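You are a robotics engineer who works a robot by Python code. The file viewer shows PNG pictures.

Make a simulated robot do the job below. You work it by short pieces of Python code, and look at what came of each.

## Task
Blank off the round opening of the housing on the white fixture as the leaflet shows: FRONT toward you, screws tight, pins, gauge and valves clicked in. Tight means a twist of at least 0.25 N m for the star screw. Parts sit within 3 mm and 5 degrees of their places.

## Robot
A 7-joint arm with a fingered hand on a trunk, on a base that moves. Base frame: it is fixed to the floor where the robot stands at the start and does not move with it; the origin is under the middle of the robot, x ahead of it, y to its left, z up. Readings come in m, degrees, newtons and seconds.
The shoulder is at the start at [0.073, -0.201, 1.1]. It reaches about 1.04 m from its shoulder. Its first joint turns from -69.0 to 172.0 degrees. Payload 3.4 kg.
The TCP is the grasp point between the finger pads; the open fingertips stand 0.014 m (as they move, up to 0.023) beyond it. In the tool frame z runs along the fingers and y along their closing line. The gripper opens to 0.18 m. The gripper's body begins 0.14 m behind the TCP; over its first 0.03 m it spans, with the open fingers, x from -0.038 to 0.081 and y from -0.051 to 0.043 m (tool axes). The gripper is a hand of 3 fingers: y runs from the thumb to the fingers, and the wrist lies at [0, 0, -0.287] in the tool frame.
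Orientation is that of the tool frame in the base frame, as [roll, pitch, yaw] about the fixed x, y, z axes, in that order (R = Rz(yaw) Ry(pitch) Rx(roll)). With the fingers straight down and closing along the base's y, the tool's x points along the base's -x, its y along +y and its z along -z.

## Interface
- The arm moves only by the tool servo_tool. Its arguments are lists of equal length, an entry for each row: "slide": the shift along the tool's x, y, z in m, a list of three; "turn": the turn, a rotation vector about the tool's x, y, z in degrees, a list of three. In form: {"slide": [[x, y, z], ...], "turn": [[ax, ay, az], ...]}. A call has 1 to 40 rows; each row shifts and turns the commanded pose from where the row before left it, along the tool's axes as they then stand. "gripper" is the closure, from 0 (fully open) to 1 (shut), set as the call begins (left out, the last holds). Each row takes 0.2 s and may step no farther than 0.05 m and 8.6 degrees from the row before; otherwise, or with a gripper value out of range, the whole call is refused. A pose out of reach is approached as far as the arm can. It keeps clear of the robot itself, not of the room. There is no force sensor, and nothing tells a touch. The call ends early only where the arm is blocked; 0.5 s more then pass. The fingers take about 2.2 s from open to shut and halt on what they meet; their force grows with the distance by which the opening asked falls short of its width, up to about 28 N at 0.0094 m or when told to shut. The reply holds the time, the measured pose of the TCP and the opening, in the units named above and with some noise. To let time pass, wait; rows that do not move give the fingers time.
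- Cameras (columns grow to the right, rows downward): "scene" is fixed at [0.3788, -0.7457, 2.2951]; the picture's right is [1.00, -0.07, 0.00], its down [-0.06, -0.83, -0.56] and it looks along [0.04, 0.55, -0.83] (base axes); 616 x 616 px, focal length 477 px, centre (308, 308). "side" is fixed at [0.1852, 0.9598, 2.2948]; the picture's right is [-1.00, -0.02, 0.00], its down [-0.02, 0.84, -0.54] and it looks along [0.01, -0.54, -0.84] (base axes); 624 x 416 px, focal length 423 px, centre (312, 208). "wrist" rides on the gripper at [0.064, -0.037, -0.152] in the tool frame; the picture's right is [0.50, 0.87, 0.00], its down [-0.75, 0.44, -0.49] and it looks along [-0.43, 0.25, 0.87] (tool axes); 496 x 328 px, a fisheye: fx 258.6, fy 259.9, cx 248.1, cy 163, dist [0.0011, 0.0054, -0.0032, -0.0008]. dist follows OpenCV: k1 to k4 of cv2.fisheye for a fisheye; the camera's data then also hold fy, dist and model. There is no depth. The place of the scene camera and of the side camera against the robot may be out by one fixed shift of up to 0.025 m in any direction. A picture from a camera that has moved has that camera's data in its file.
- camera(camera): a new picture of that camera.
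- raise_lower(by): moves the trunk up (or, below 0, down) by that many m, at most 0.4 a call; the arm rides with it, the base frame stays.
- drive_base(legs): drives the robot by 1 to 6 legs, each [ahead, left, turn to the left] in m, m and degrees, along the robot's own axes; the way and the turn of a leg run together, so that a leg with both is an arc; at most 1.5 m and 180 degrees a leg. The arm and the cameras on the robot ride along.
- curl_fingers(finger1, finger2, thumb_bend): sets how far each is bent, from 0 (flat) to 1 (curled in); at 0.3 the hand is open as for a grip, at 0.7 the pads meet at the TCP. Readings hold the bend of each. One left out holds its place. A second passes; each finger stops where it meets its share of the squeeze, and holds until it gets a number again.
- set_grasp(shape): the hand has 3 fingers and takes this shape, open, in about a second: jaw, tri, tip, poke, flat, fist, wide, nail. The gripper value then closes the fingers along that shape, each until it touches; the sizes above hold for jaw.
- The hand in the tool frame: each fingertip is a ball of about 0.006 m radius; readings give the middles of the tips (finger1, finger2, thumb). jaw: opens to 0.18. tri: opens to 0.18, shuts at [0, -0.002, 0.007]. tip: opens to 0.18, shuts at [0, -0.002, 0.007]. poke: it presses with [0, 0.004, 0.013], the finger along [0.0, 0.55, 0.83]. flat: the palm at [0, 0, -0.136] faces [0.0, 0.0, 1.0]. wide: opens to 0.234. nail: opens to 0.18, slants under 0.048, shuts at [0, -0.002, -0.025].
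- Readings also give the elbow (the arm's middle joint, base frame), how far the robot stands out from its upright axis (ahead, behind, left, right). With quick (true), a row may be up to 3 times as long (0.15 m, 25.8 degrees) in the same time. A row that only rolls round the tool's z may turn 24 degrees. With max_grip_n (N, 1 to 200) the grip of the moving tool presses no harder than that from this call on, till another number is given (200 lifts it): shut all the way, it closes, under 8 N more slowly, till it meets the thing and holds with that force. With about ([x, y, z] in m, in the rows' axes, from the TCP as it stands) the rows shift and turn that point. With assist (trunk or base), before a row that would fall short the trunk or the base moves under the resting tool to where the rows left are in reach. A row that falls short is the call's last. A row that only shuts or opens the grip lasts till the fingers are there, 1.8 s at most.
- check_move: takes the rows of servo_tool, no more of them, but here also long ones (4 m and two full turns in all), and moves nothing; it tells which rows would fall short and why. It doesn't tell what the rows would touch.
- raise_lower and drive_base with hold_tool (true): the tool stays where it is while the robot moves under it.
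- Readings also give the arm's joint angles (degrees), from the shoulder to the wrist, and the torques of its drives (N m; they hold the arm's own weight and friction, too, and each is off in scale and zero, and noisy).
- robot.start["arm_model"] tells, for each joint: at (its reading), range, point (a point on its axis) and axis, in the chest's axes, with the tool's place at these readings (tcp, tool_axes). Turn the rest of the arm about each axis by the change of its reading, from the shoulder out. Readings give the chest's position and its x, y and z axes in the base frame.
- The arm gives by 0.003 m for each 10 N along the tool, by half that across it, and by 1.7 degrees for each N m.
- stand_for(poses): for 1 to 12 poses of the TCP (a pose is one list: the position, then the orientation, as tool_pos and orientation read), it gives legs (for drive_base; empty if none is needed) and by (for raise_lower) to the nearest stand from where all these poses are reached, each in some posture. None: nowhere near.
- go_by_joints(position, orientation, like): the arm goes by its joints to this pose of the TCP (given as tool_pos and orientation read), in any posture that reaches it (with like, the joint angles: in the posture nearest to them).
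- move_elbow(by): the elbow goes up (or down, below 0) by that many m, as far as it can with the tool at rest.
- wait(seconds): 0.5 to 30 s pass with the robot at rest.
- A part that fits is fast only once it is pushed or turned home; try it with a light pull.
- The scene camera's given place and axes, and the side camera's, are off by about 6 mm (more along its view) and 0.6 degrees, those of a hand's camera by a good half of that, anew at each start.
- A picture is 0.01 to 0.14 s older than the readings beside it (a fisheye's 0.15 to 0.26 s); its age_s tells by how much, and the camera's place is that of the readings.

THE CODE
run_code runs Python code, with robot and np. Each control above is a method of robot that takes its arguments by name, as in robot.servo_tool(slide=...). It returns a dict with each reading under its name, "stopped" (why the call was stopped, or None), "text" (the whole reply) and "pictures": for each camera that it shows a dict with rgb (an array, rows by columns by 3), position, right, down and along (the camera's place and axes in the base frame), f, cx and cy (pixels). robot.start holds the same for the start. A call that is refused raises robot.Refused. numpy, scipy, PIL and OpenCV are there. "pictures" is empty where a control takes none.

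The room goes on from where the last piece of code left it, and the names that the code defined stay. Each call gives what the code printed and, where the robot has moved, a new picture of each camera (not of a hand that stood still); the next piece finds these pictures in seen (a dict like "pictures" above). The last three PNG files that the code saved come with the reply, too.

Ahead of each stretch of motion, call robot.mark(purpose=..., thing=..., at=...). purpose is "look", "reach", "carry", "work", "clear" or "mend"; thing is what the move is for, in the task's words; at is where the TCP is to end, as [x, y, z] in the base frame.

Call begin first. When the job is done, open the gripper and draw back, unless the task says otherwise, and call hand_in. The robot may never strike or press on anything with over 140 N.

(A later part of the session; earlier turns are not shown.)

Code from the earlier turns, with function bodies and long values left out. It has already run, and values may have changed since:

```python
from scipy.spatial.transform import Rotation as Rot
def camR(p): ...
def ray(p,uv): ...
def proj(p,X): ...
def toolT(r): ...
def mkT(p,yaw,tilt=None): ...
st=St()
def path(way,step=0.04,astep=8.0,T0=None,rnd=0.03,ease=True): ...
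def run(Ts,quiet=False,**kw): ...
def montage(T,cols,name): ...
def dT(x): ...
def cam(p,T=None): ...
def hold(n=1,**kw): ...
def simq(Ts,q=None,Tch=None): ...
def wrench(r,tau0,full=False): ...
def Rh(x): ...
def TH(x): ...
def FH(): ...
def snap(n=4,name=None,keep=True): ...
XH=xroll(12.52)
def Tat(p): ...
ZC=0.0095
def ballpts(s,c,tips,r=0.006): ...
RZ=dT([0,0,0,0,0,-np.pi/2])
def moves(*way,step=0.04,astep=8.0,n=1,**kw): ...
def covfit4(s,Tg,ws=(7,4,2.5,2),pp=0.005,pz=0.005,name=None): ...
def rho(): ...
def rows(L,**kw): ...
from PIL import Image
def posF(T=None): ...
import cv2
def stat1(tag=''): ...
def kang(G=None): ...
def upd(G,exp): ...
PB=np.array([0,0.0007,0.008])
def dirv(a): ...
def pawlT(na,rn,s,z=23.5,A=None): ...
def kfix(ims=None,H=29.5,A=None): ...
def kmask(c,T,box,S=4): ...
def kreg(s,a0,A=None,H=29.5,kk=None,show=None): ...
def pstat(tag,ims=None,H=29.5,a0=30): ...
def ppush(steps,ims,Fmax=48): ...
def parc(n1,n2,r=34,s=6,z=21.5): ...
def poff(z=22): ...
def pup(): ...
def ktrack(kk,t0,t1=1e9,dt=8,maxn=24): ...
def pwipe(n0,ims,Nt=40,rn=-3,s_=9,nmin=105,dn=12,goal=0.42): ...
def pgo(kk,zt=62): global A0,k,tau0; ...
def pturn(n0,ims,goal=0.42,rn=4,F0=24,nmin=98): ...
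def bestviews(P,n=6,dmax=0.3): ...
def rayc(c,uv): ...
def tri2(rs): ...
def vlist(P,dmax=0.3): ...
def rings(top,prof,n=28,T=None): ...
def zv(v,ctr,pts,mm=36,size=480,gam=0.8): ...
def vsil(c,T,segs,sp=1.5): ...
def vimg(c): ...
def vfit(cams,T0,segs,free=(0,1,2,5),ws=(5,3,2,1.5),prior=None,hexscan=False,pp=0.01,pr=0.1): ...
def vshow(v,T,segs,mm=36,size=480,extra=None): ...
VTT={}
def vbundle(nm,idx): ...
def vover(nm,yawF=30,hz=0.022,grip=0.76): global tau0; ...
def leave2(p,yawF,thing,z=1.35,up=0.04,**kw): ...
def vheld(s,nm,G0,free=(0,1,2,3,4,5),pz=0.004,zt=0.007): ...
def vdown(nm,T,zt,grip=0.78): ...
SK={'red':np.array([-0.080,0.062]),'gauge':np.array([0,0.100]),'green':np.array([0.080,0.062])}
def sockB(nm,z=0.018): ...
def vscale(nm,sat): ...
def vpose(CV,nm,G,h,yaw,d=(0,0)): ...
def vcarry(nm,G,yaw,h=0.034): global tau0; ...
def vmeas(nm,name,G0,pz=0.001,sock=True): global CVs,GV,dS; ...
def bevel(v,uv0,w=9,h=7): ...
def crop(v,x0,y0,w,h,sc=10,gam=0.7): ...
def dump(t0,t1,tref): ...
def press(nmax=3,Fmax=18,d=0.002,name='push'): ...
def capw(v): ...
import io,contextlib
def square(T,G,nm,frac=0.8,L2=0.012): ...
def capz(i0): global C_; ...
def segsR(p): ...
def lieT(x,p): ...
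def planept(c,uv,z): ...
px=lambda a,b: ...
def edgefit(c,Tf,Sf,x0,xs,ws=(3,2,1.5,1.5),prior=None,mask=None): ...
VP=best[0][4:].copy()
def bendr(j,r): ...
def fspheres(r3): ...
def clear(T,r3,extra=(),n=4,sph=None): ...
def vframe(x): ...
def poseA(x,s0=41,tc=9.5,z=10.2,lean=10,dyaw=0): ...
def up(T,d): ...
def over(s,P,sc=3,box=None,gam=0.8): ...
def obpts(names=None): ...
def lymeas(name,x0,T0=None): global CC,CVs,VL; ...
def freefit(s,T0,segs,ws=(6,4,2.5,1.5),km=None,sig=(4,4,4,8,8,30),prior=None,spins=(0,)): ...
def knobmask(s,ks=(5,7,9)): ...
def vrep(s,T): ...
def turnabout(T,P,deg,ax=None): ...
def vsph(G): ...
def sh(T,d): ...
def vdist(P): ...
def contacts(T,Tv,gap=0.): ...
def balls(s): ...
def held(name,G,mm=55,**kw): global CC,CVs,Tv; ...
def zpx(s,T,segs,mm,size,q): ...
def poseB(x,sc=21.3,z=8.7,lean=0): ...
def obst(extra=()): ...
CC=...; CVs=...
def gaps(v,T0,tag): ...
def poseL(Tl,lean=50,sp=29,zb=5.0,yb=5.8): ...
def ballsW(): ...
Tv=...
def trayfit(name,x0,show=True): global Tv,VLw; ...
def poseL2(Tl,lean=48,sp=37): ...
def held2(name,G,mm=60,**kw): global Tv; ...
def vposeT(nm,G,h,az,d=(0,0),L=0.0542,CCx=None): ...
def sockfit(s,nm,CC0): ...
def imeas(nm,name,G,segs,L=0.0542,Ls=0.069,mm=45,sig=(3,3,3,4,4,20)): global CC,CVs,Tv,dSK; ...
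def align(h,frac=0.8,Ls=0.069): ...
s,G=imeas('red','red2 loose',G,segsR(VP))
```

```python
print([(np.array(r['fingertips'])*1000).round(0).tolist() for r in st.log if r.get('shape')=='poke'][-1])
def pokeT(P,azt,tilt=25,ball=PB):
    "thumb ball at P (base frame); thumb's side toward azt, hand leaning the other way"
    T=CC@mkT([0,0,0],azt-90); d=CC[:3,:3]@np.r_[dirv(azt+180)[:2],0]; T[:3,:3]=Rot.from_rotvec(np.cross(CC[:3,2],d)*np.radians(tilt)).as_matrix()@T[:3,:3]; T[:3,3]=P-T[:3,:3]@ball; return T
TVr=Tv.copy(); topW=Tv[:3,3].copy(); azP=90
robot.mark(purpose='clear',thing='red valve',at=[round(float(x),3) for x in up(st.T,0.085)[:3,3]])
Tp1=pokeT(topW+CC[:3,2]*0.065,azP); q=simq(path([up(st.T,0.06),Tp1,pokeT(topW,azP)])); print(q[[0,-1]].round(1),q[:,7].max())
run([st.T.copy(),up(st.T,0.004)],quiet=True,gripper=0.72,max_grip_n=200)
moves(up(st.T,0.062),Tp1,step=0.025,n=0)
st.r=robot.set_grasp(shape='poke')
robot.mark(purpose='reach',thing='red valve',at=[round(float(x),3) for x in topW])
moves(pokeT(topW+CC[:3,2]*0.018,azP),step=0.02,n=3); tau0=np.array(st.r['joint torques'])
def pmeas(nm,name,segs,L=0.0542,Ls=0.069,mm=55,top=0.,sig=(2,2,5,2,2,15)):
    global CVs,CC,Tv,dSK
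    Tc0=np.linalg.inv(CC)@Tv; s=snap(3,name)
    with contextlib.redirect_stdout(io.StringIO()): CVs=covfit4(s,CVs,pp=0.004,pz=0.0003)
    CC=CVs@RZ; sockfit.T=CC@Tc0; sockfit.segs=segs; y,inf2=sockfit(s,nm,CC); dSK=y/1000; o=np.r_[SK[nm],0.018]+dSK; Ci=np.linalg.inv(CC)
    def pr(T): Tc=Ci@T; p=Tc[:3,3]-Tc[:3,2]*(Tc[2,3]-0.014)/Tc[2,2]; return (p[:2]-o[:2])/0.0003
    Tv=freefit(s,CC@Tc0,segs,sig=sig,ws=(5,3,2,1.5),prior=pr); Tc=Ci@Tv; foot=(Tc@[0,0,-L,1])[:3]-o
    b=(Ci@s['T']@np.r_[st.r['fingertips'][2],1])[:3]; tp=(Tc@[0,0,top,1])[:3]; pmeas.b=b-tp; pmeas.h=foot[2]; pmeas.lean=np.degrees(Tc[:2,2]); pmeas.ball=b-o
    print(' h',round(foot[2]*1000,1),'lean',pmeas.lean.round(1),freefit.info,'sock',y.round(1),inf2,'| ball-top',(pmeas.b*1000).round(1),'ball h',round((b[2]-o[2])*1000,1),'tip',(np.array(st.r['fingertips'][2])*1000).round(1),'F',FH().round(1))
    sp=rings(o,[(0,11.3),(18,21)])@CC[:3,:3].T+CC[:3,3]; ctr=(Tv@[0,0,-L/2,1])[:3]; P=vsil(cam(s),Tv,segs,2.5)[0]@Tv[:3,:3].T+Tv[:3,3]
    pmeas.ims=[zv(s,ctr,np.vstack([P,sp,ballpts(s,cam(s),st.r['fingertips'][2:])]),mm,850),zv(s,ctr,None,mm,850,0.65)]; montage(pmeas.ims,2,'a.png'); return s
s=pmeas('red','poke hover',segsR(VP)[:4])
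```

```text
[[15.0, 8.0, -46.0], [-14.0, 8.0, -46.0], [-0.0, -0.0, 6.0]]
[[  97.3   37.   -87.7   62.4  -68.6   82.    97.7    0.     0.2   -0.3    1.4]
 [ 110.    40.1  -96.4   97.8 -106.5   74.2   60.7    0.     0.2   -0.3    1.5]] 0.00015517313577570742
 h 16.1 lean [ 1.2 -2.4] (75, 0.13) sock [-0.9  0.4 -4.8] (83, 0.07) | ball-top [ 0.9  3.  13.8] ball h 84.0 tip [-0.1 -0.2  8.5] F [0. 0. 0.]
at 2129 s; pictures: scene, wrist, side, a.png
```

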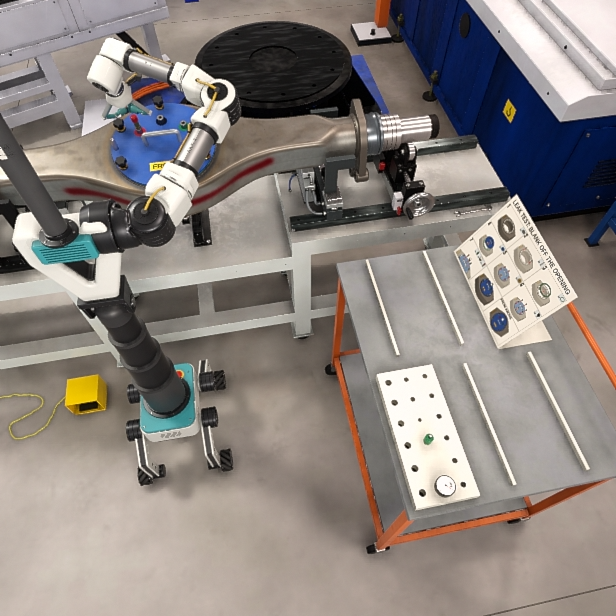

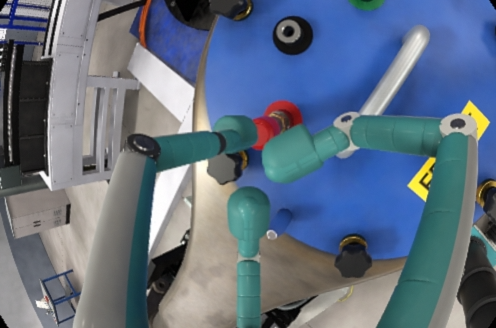

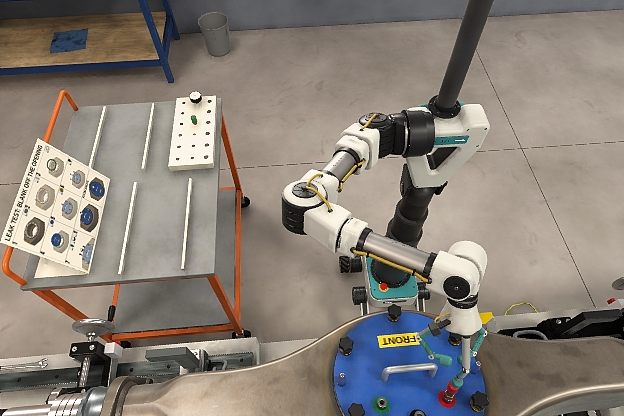

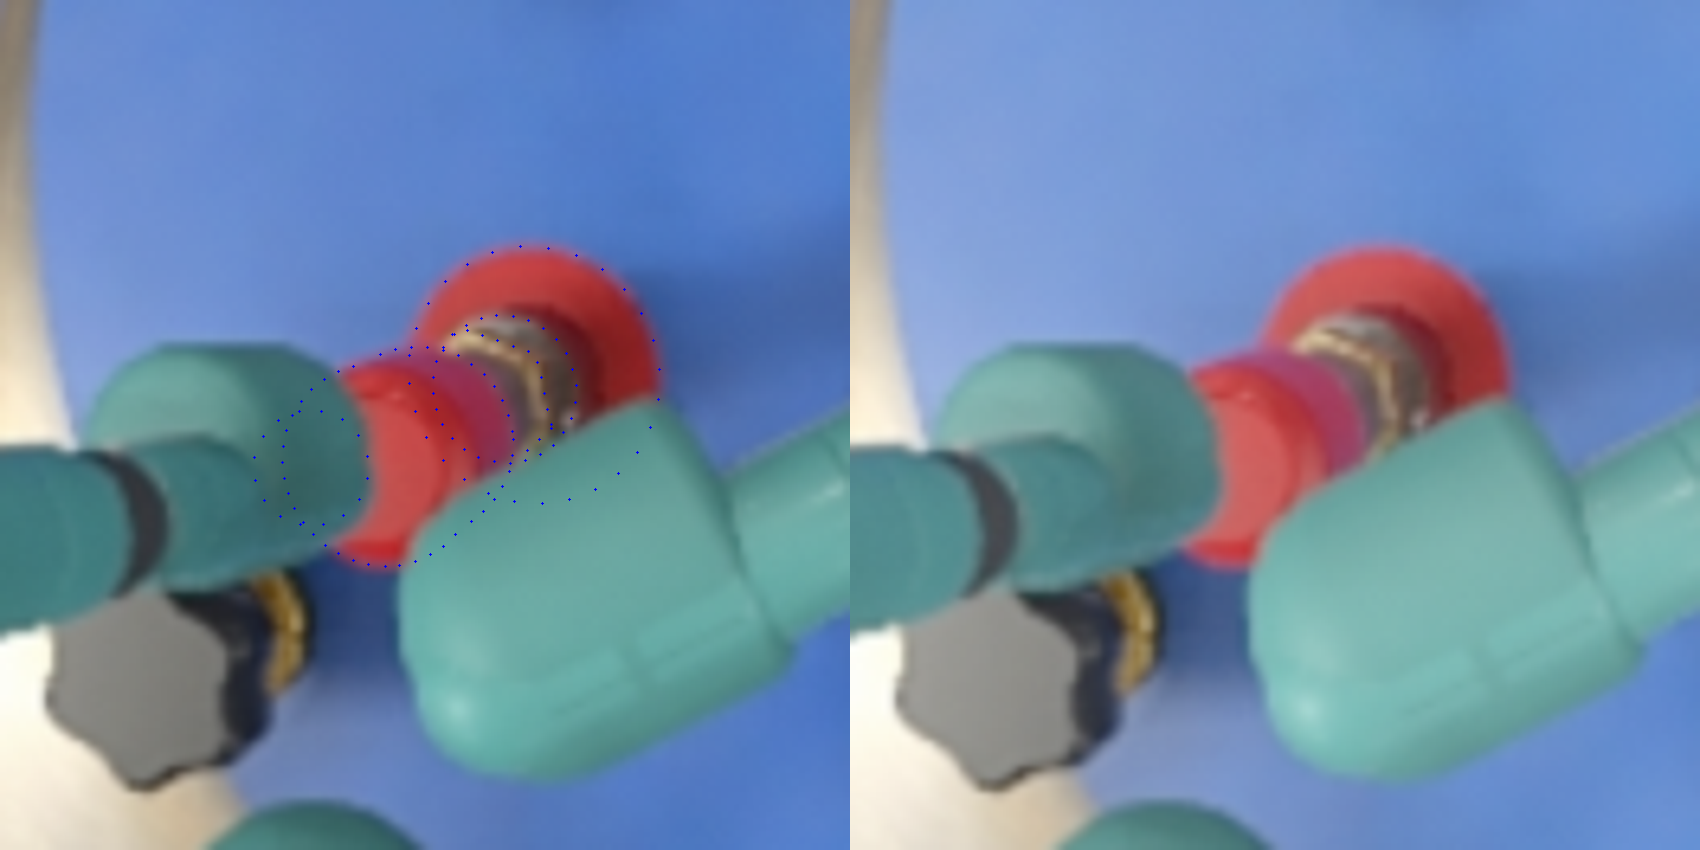

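```python
robot.mark(purpose='work',thing='red valve',at=[round(float(x),3) for x in topW-CC[:3,2]*0.007])
def pst(tag=''):
    T=toolT(st.r); tp=np.array(st.r['fingertips'][2]); b=(np.linalg.inv(CC)@T@np.r_[tp,1])[:3]*1000-np.r_[SK[pst.nm]*1000,18]; print(tag,st.r['time_s'],'ball',b.round(1),'tip',(tp*1000).round(1),'F',FH().round(1),'cmd z',((np.linalg.inv(CC)@st.T@np.r_[PB,1])[2]*1000-18).round(1)); return b
pst.nm='red'; pst()
rows([((-0.0005,-0.0018,-0.005),0),((0,0,-0.005),0),((0,0,-0.003),0),((0,0,0),0),((0,0,0),0)]); pst('touch')
for i in range(4):
    rows([((0,0,-0.0015),0),((0,0,-0.0015),0),((0,0,0),0),((0,0,0),0)]); pst()
    if FH()[2]>11: break
s=pmeas('red','poke',segsR(VP)[:4])
```

```text
2129.3 ball [ 2.6 -0.3 77.5] tip [-0.1 -0.2  8.5] F [0. 0. 0.] cmd z 79.3
touch 2130.4 ball [ 1.6 -0.4 65.4] tip [-0.1 -0.2  8.5] F [-0.3  0.  -0.4] cmd z 66.3
 2131.6 ball [ 1.6 -2.6 64.5] tip [ 0.2 -0.3  7.3] F [-0.2  0.   0.7] cmd z 63.3
 2132.4 ball [ 2.  -0.4 65.2] tip [ 0.1 -1.1  7.8] F [-0.3 -0.   4.3] cmd z 60.3
 2133.5 ball [ 1.7 -0.1 61.9] tip [ 0.1 -1.1  7.8] F [-0.   0.1  9.8] cmd z 57.3
 2134.5 ball [ 1.3  0.1 62.2] tip [-0.1  0.2  7.6] F [ 0.2  0.3 13.6] cmd z 54.3
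 h 16.8 lean [ 4.5 -1. ] (81, 0.12) sock [-0.4 -0.3 -2.5] (83, 0.11) | ball-top [-2.3  2.  -4.9] ball h 65.9 tip [-0.1  0.2  7.6] F [ 0.2  0.3 13.6]
at 2135 s; pictures: scene, wrist, side, a.png
```

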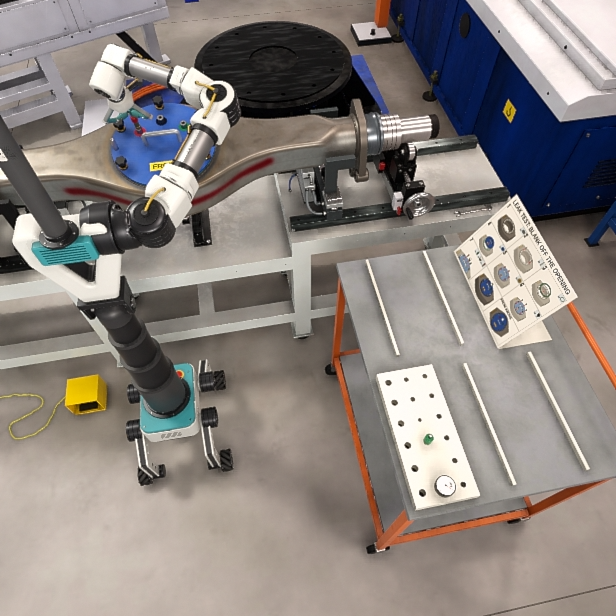

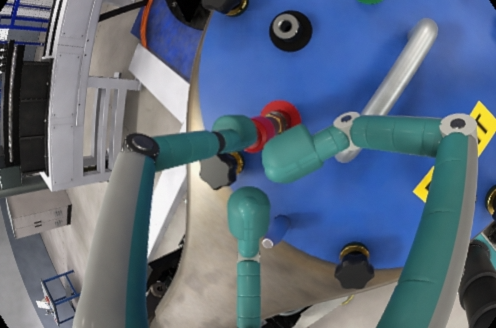

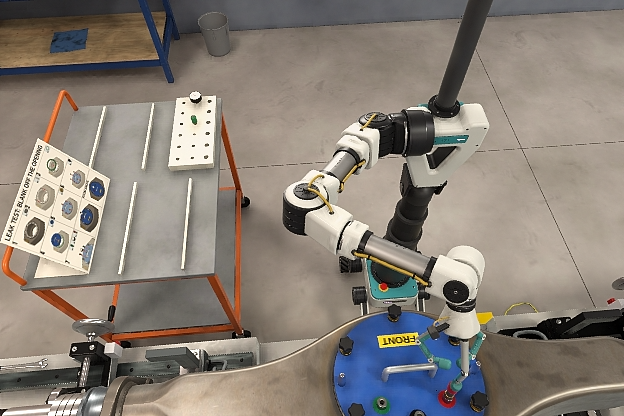

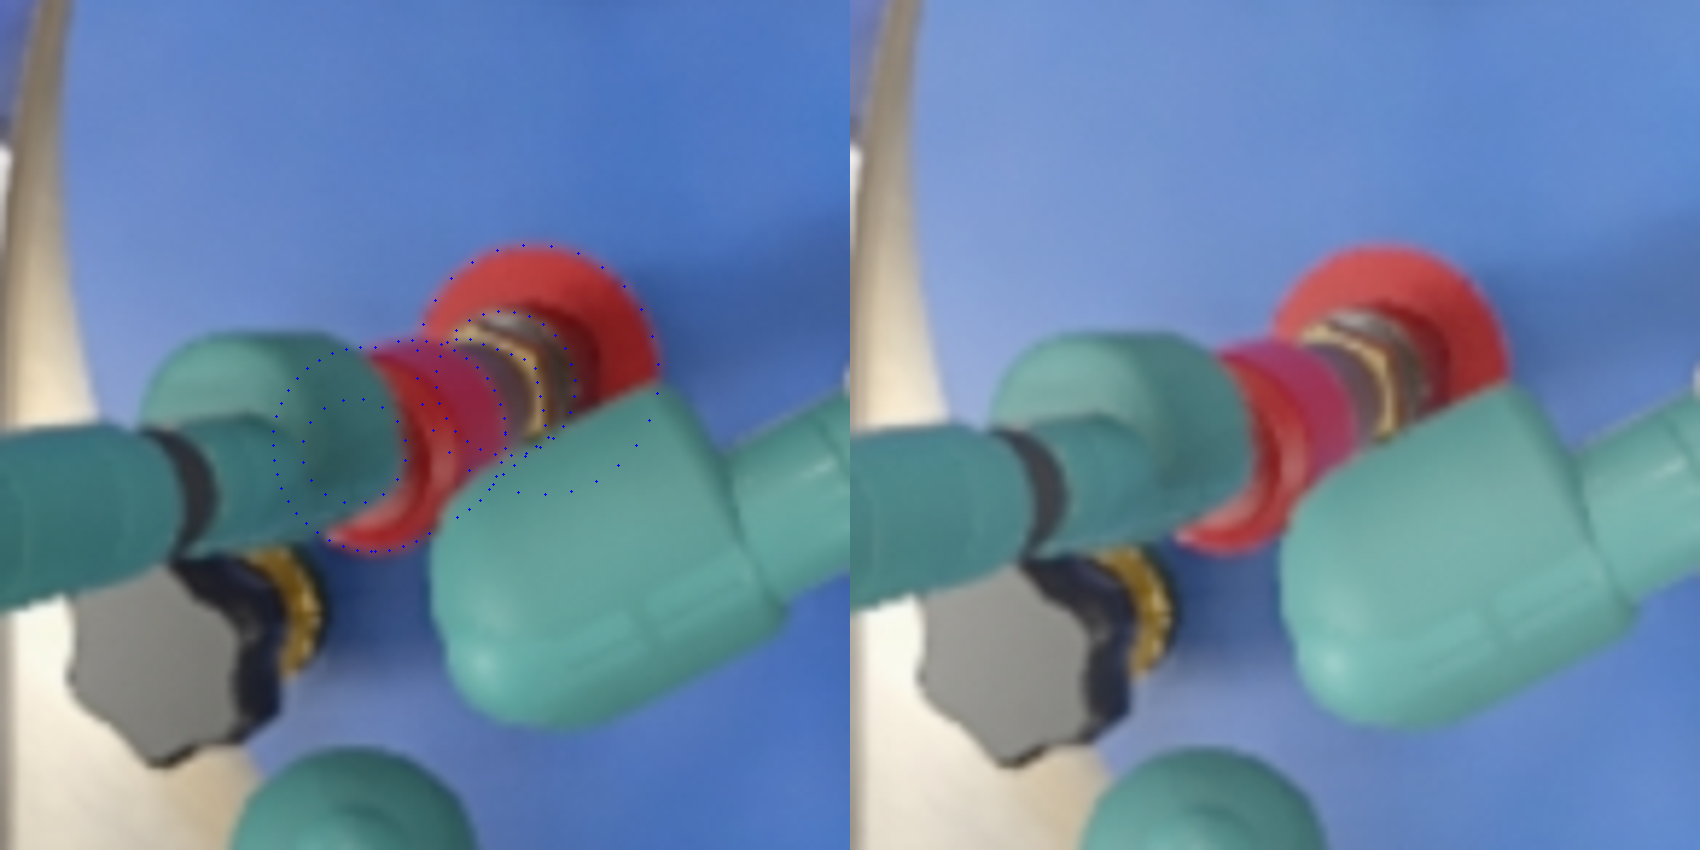

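```python
def ppress(Fmax=28,n=5,d=0.003):
    f0=FH()[2]
    for i in range(n):
        rows([((0,0,-d/2),0),((0,0,-d/2),0),((0,0,0),0),((0,0,0),0)]); b=pst(); f=FH()[2]
        if f>Fmax or np.hypot(*b[:2])>5 or (f<f0-1 and f0>8): break
        f0=f
ppress(27)
s=pmeas('red','poke',segsR(VP)[:4])
```

```text
2135.7 ball [ 1.6 -2.1 66.5] tip [0.2 0.5 6.8] F [-0.2 -0.6  7.8] cmd z 59.8
 h 11.4 lean [ 5.  -0.4] (81, 0.18) sock [-0.5  0.2 -3.3] (85, 0.11) | ball-top [-2.2 -0.1 -2.5] ball h 62.9 tip [0.2 0.5 6.8] F [-0.2 -0.6  7.8]
at 2136 s; pictures: scene, wrist, side, a.png
```

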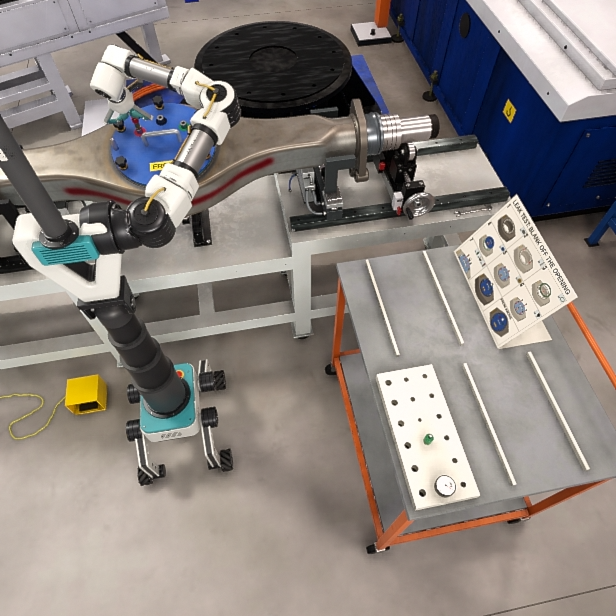

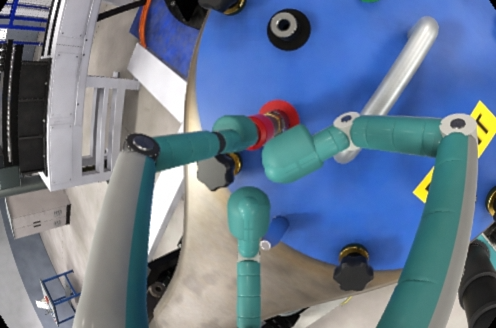

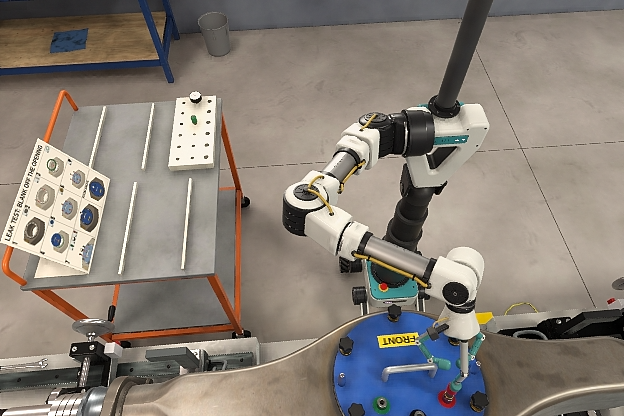

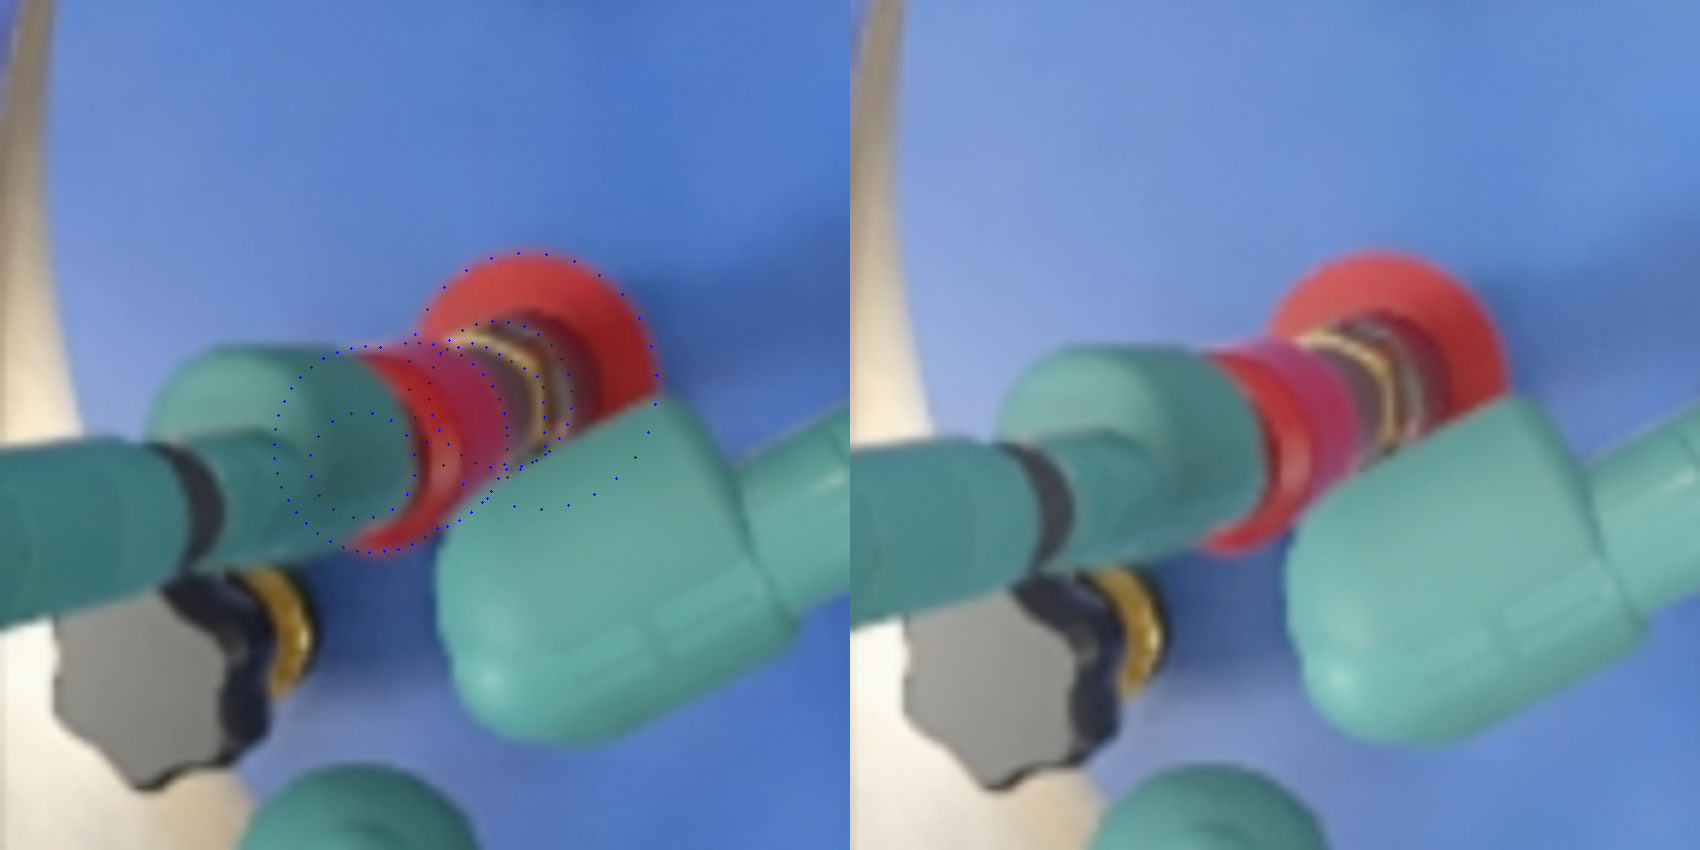

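```python
CCp=CC.copy()
def pst(tag=''):
    T=toolT(st.r); tp=np.array(st.r['fingertips'][2]); b=(np.linalg.inv(TH(XH))@T@np.r_[tp,1])[:3]*1000-np.r_[SK[pst.nm]*1000,18+ZC*1000]; print(tag,st.r['time_s'],'ball',b.round(1),'tip',(tp*1000).round(1),'F',FH().round(1)); return b-np.r_[pst.o,0]
pst.nm='red'; pst.o=np.zeros(2)
for r in st.log[-7:]:
    T=toolT(r); print(r['time_s'],((np.linalg.inv(TH(XH))@T@np.r_[r['fingertips'][2],1])[:3]*1000-np.r_[SK['red']*1000,18+ZC*1000]).round(1),(Rh(XH).T@wrench(r,tau0)[0]).round(1))
pst.o=pst()[:2]
ppress(19,4)
s=snap(3,'red pressed'); Image.fromarray(crop(s,200,80,130,100,7)).save('a.png')
```

```text
2129.3 [ 0.8  1.6 79.4] [0. 0. 0.]
2130.4 [-0.2  1.5 67.3] [-0.3  0.  -0.4]
2131.6 [-0.2 -0.6 66.4] [-0.2  0.   0.7]
2132.4 [ 0.2  1.6 67. ] [-0.3 -0.   4.3]
2133.5 [-0.1  1.8 63.8] [-0.   0.1  9.8]
2134.5 [-0.5  2.1 64.1] [ 0.2  0.3 13.6]
2135.7 [ 0.5 -1.1 60. ] [-0.2 -0.6  7.8]
 2135.7 ball [ 0.5 -1.1 60. ] tip [0.2 0.5 6.8] F [-0.2 -0.6  7.8]
 2140.4 ball [-0.1 -0.6 59.5] tip [-0.3  0.2  7.1] F [-0.  -0.9 12.7]
 2141.4 ball [-2.1  1.  60.4] tip [-0.3 -0.8  6.7] F [-0.4 -1.  15.7]
 2142.4 ball [-3.3  0.  60. ] tip [-0.3 -0.8  6.7] F [-0.3 -2.2 21.3]
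at 2143 s; pictures: scene, wrist, side, a.png
```

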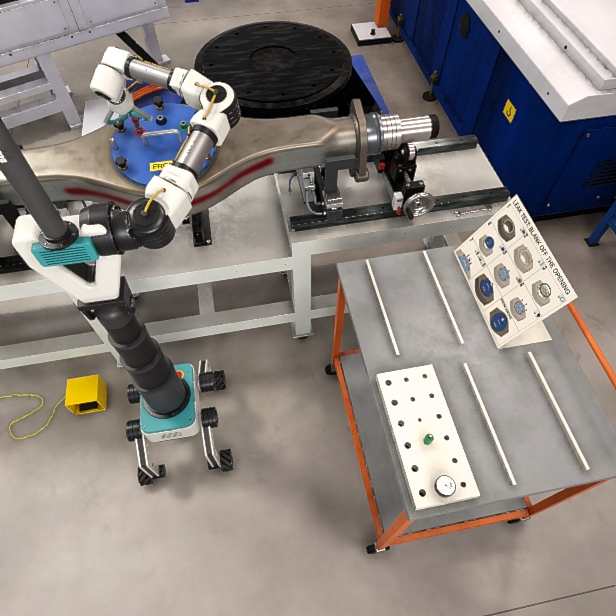

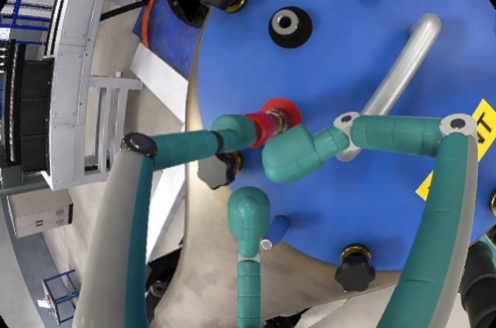

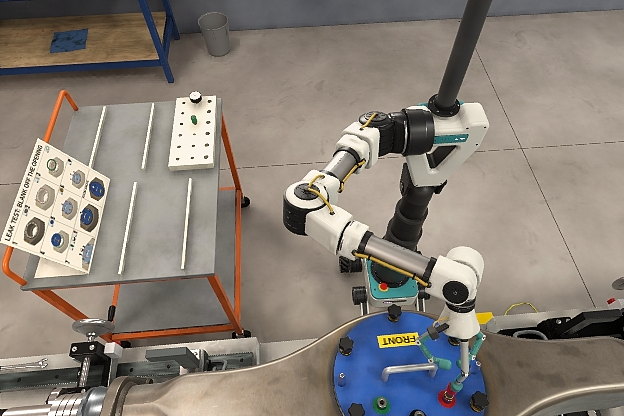

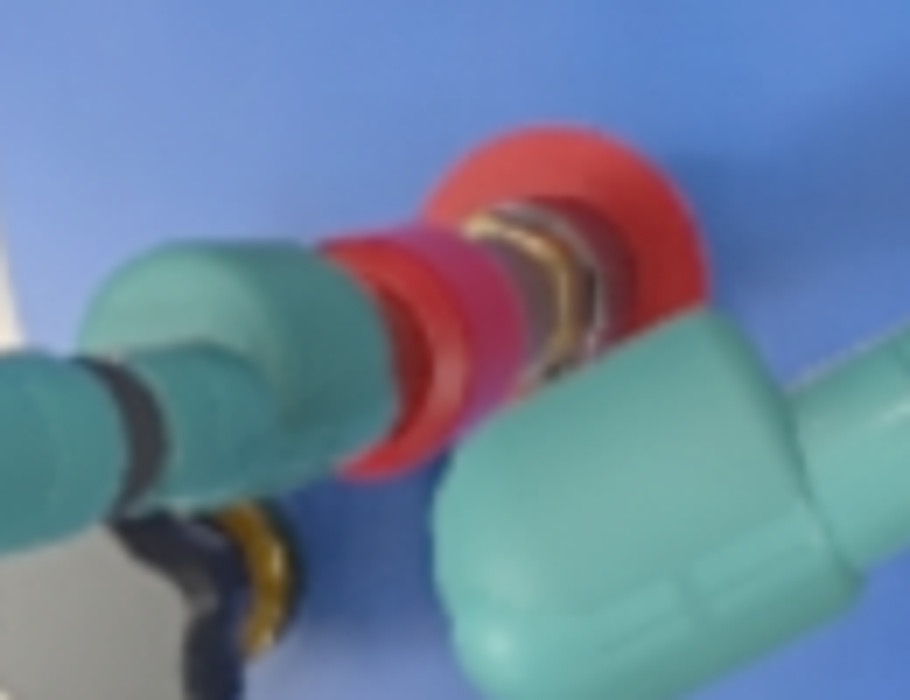

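```python
CC=TH(XH)@Tat([0,0,ZC]); CC[:3,3]+=CC[:3,:3]@[0.001,0.0003,0]; CVs=CC@np.linalg.inv(RZ)
def sqT(nm,zb,yaw,d=(0,0)):
    "tool square to the cover, fingertips zb above the cover on the socket's axis"
    T=CC@mkT([0,0,0],yaw); T[:3,3]=(CC@np.r_[SK[nm]+np.array(d),zb,1])[:3]-T[:3,:3]@[0,0,0.007]; return T
robot.mark(purpose='reach',thing='red valve',at=[round(float(x),3) for x in sqT('red',0.043,30)[:3,3]])
moves(up(st.T,0.024),sqT('red',0.104,30),step=0.015,n=0)
st.r=robot.set_grasp(shape='jaw')
run([sqT('red',z,30) for z in (0.104,0.103,0.101,0.098,0.094,0.090,0.086,0.084,0.084,0.084)],quiet=True,gripper=0.77,max_grip_n=200); tau0=np.array(st.r['joint torques'])
Tv=CC@Tat(np.r_[SK['red'],0.018+0.0542])@dT([0,0,0,0,0,np.arctan2(*(CC[:3,:3].T@TVr[:3,0])[[1,0]])])
s=pmeas('red','red seated',segsR(VP)[:4],sig=(2,2,2,2,2,15)); Gr=np.linalg.inv(s['T'])@Tv; print((Gr[:3,3]*1000).round(1),rho())
```

```text
h 3.5 lean [ 1.4 -0.5] (139, 0.16) sock [ 0.5 -0.3 -1.3] (106, 0.07) | ball-top [-11.2  22.7   8.9] ball h 66.6 tip [  0.5 -26.8   6.9] F [0. 0. 0.]
[-1.  -1.5 15.8] [27.2 26.2 26.8]
at 2151 s; pictures: scene, wrist, side, a.png
```

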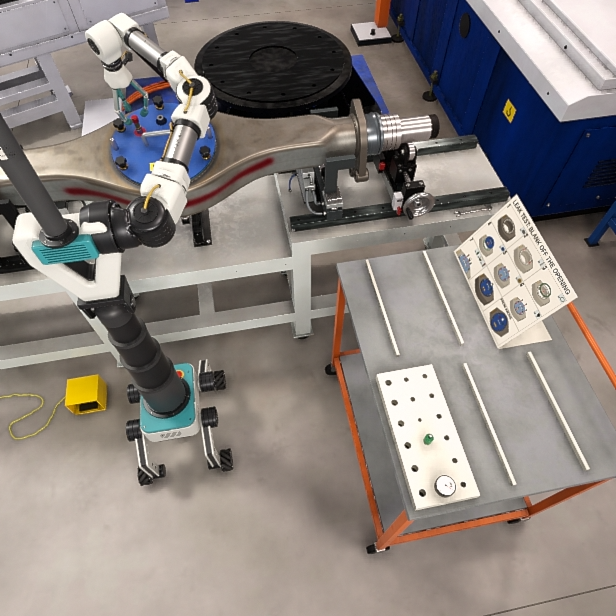

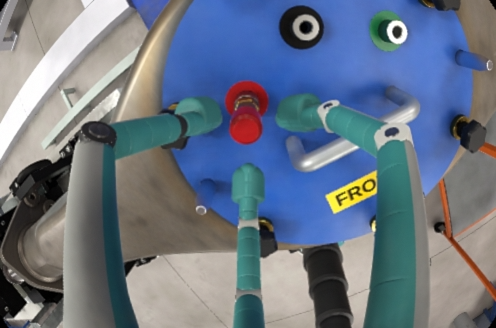

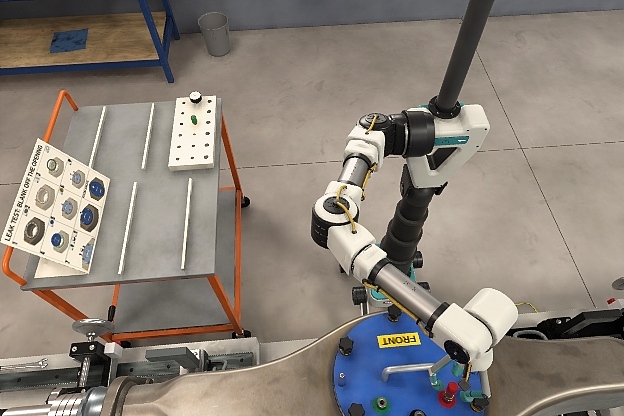

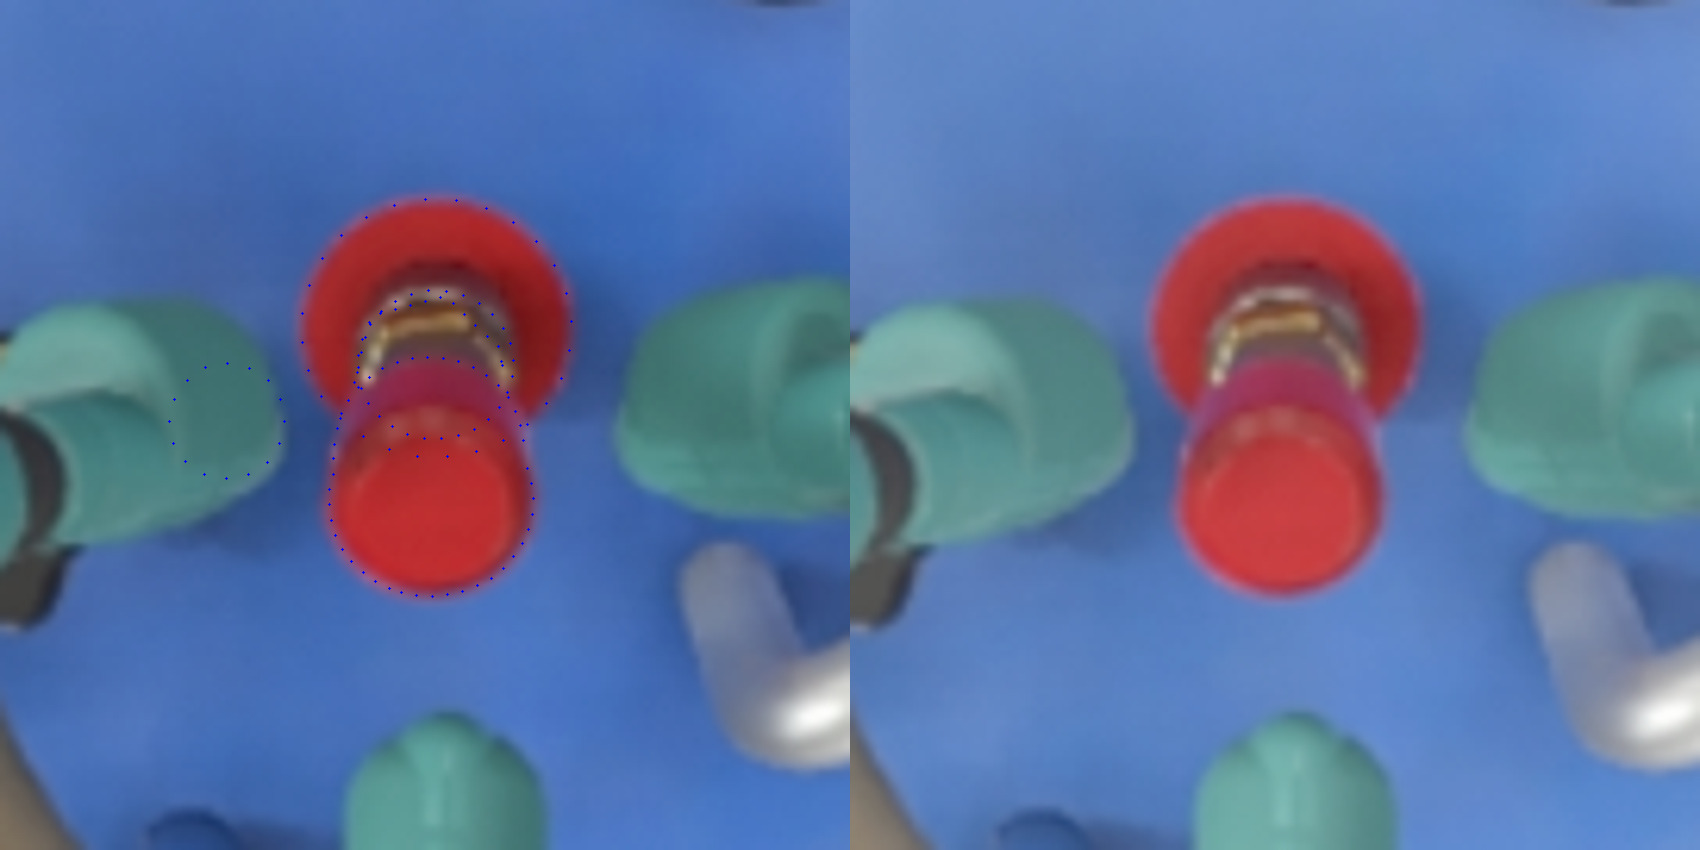

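```python
def pulltest(Fp=-8.5,nmax=5,d=0.0025):
    z0=posF(toolT(st.r))[2]
    for i in range(nmax):
        dd=d*(1.6 if i==0 else 1); rows([((0,0,dd/2),0),((0,0,dd/2),0),((0,0,0),0),((0,0,0),0)]); f=FH()[2]; print(' pull',FH().round(1),'rise',(posF(toolT(st.r))[2]-z0).round(1),'cmd',(posF()[2]-z0).round(1),rho())
        if f<Fp: return True
    return False
run([sqT('red',z,30,dSK[:2]) for z in (0.074,0.060,0.048,0.042,0.042)],quiet=True,gripper=0.80)
robot.mark(purpose='work',thing='red valve',at=[round(float(x),3) for x in up(st.T,0.005)[:3,3]])
tau0=np.array(st.r['joint torques']); hold(3,gripper=0.95,max_grip_n=7,quiet=True); stat1('grip'); s0=snap(2,'pull0')
ok=pulltest(); s1=snap(2,'pull1'); print(ok)
montage([crop(v,210,80,80,100,8) for v in (s0,s1)],2,'a.png')
```

```text
grip 2154.4 q7 8.5 t7 -0.06 F [-0.1  2.   1.3] pos [ 64.6 -23.2  43.7] rho [10.9 10.1 11.5] az [ 3.  3. -3.] z [6.9 7.6 6.6]
 pull [-0.5 -0.3 -6.1] rise -0.2 cmd 2.1 [ 9.6 10.2 10.2]
 pull [-0.5  0.3 -6.9] rise 2.3 cmd 4.6 [10.3 10.4 11.3]
 pull [ -1.   -0.4 -10.5] rise 3.4 cmd 7.1 [10.3 10.9 11.8]
True
at 2159 s; pictures: scene, wrist, side, a.png
```

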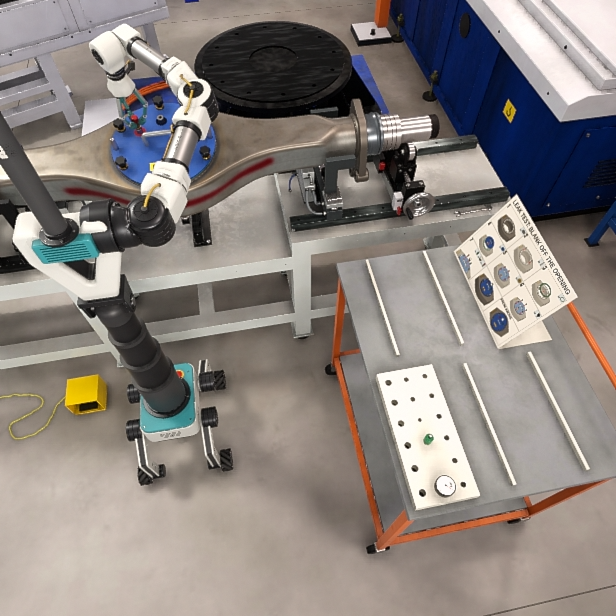

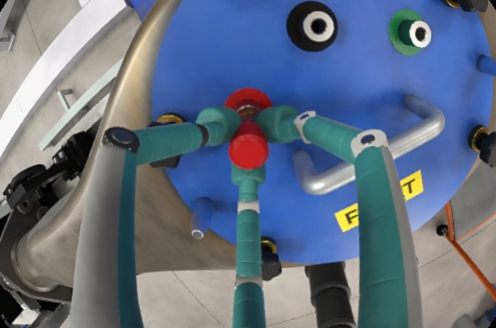

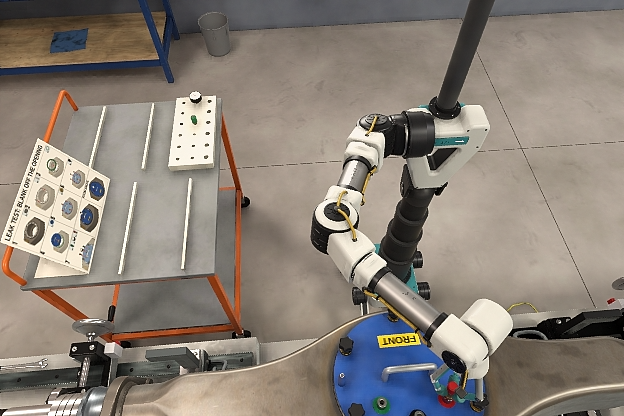

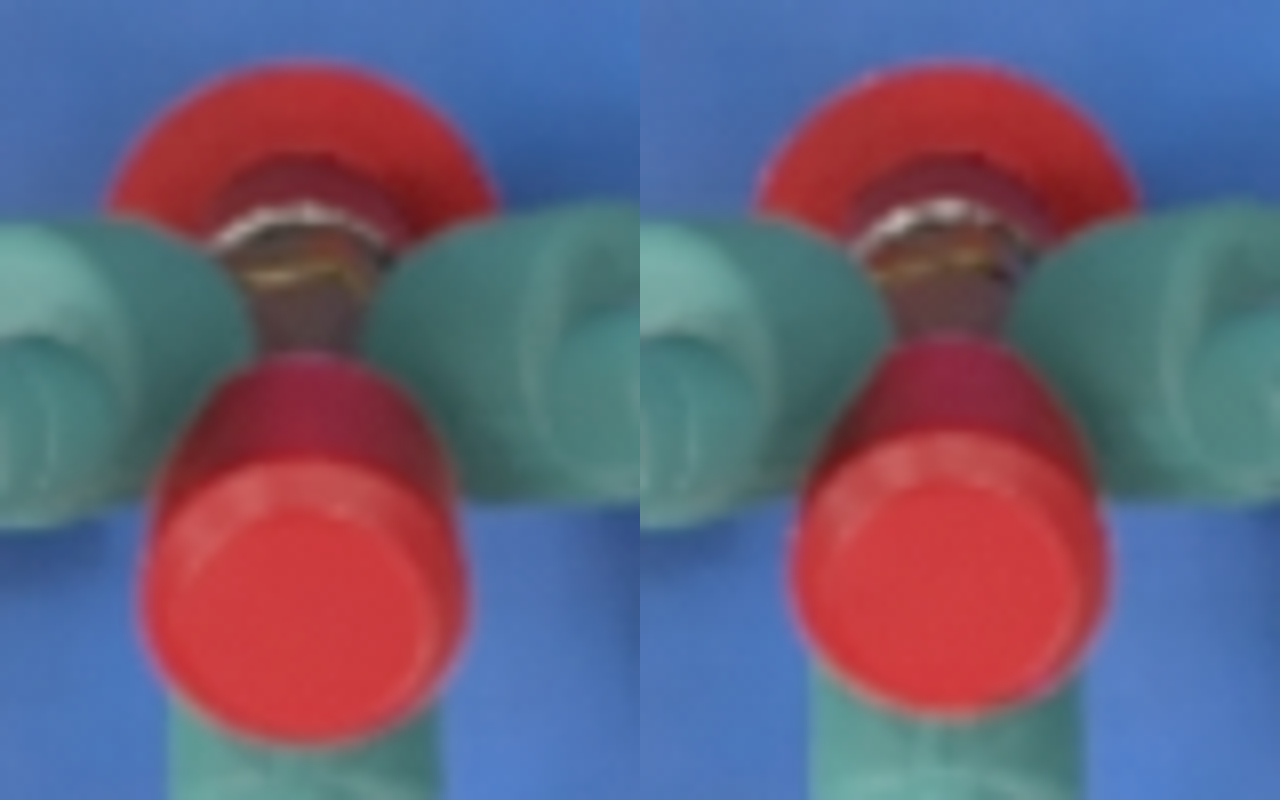

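```python
robot.mark(purpose='clear',thing='red valve',at=[round(float(x),3) for x in up(st.T,0.05)[:3,3]])
rows([((0,0,-0.005),0)]); hold(2,gripper=0.62,max_grip_n=200,quiet=True)
p=VTT['gauge'][:3,3]
if leave2(p,-30,'red valve',up=0.055,step=0.03):
    Tg=vover('gauge',-30,hz=0.020,grip=0.60)
```

```text
q7 8.0 -23.0 err 0.0 end [-0.037  0.707  1.35 ]
-0.387 0.403
base F [ 0.0158 -1.1982] 10.53 None
vs map [-2.1  0.9 -1.4] in tool [-2.2 -0.  21.4] {'n': 231, 'sc': 175, 'med': 0.15} [84.9, 40.1, -99.2, 69.7, -89.5, 77.0, -19.9]
at 2171 s; pictures: scene, wrist, side, a.png
```

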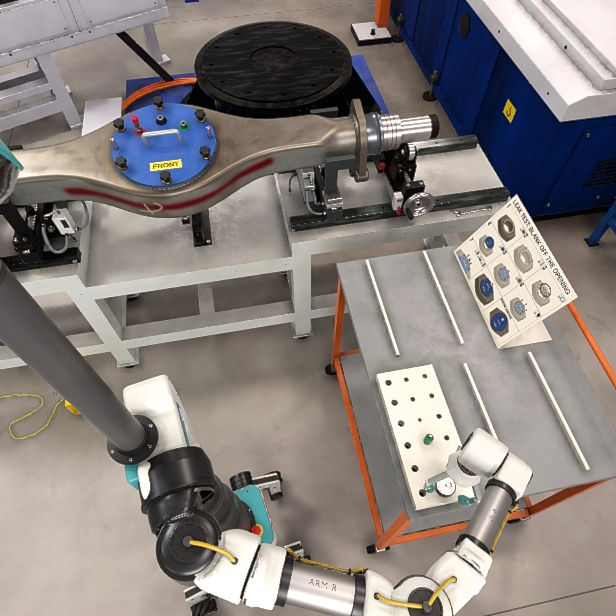

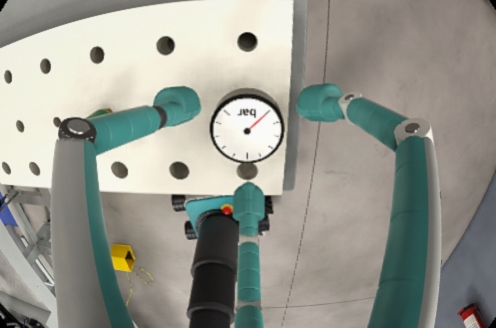

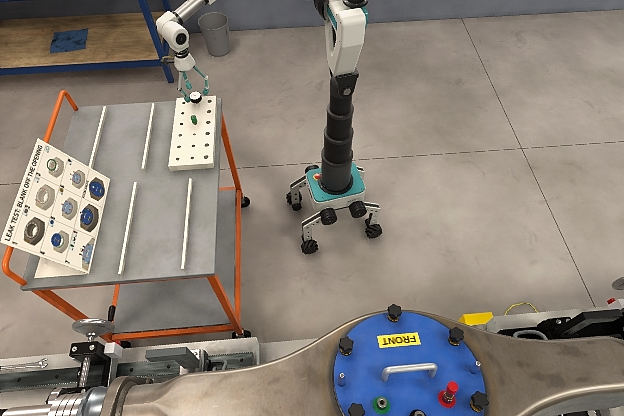

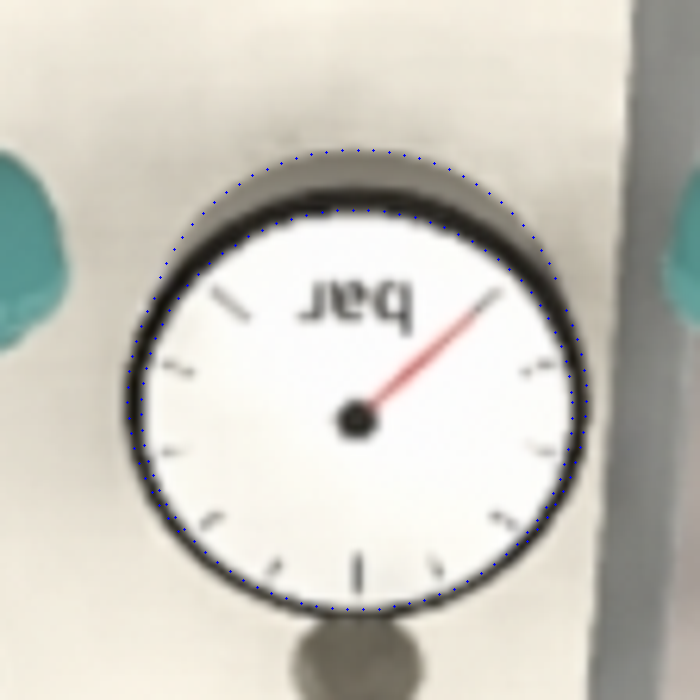

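```python
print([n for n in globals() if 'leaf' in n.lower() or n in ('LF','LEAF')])
sc_=robot.camera(camera='scene')['pictures']['scene']
# leaflet corners from the two fixed cameras
sd_=robot.camera(camera='side')['pictures']['side']
def tri2v(a,ua,b,ub):
    A=[];B=[]
    for c_,u_ in ((a,ua),(b,ub)):
        d=ray(c_,u_)[0]; M=np.eye(3)-np.outer(d,d); A.append(M); B.append(M@np.array(c_['position']))
    return np.linalg.solve(sum(A),sum(B))
LC=np.array([tri2v(sc_,ua,sd_,ub) for ua,ub in (((516,196),(0,238)),((578,298),(45,139)),((499,347),(113,177)),((454,249),(85,274)))]); print(LC.round(3))
ctr=LC.mean(0); nrm=np.cross(LC[1]-LC[0],LC[3]-LC[0]); nrm/=np.linalg.norm(nrm)
cand=[]
for i,v in enumerate(st.views):
    if 'T' not in v: continue
    c_=cam(v); d=ctr-c_['position']; uv=proj(c_,LC)
    if (d@camR(c_))[2]>0 and ((uv[:,0]>0)&(uv[:,0]<496)&(uv[:,1]>0)&(uv[:,1]<328)).sum()>=2: cand.append((np.linalg.norm(d)/max(abs(d@nrm)/np.linalg.norm(d),0.2)**0.5,i))
cand.sort(); print([(round(a,2),i,st.views[i]['name']) for a,i in cand[:8]])
def leafrect(c_,n=700):
    a,b=np.meshgrid(np.linspace(-0.08,1.08,n),np.linspace(-0.08,1.08,n)); X=(LC[0]*((1-a)*(1-b))[...,None]+LC[1]*(a*(1-b))[...,None]+LC[2]*(a*b)[...,None]+LC[3]*((1-a)*b)[...,None]).reshape(-1,3)
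    uv=proj(c_,X).astype(np.float32); return cv2.remap(np.clip(c_['rgb'],0,255).astype(np.uint8),uv[:,0].reshape(n,n),uv[:,1].reshape(n,n),cv2.INTER_CUBIC)
montage([leafrect(cam(st.views[i]),620) for a,i in cand[:5]]+[leafrect(sc_,620)],3,'a.png')
```

```text
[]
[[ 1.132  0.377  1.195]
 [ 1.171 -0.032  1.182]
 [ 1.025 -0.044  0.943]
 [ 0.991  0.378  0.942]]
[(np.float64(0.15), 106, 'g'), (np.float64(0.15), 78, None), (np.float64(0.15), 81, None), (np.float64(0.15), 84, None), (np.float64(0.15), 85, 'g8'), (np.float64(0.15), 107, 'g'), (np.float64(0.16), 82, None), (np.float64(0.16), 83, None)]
at 2171 s; pictures: a.png
```

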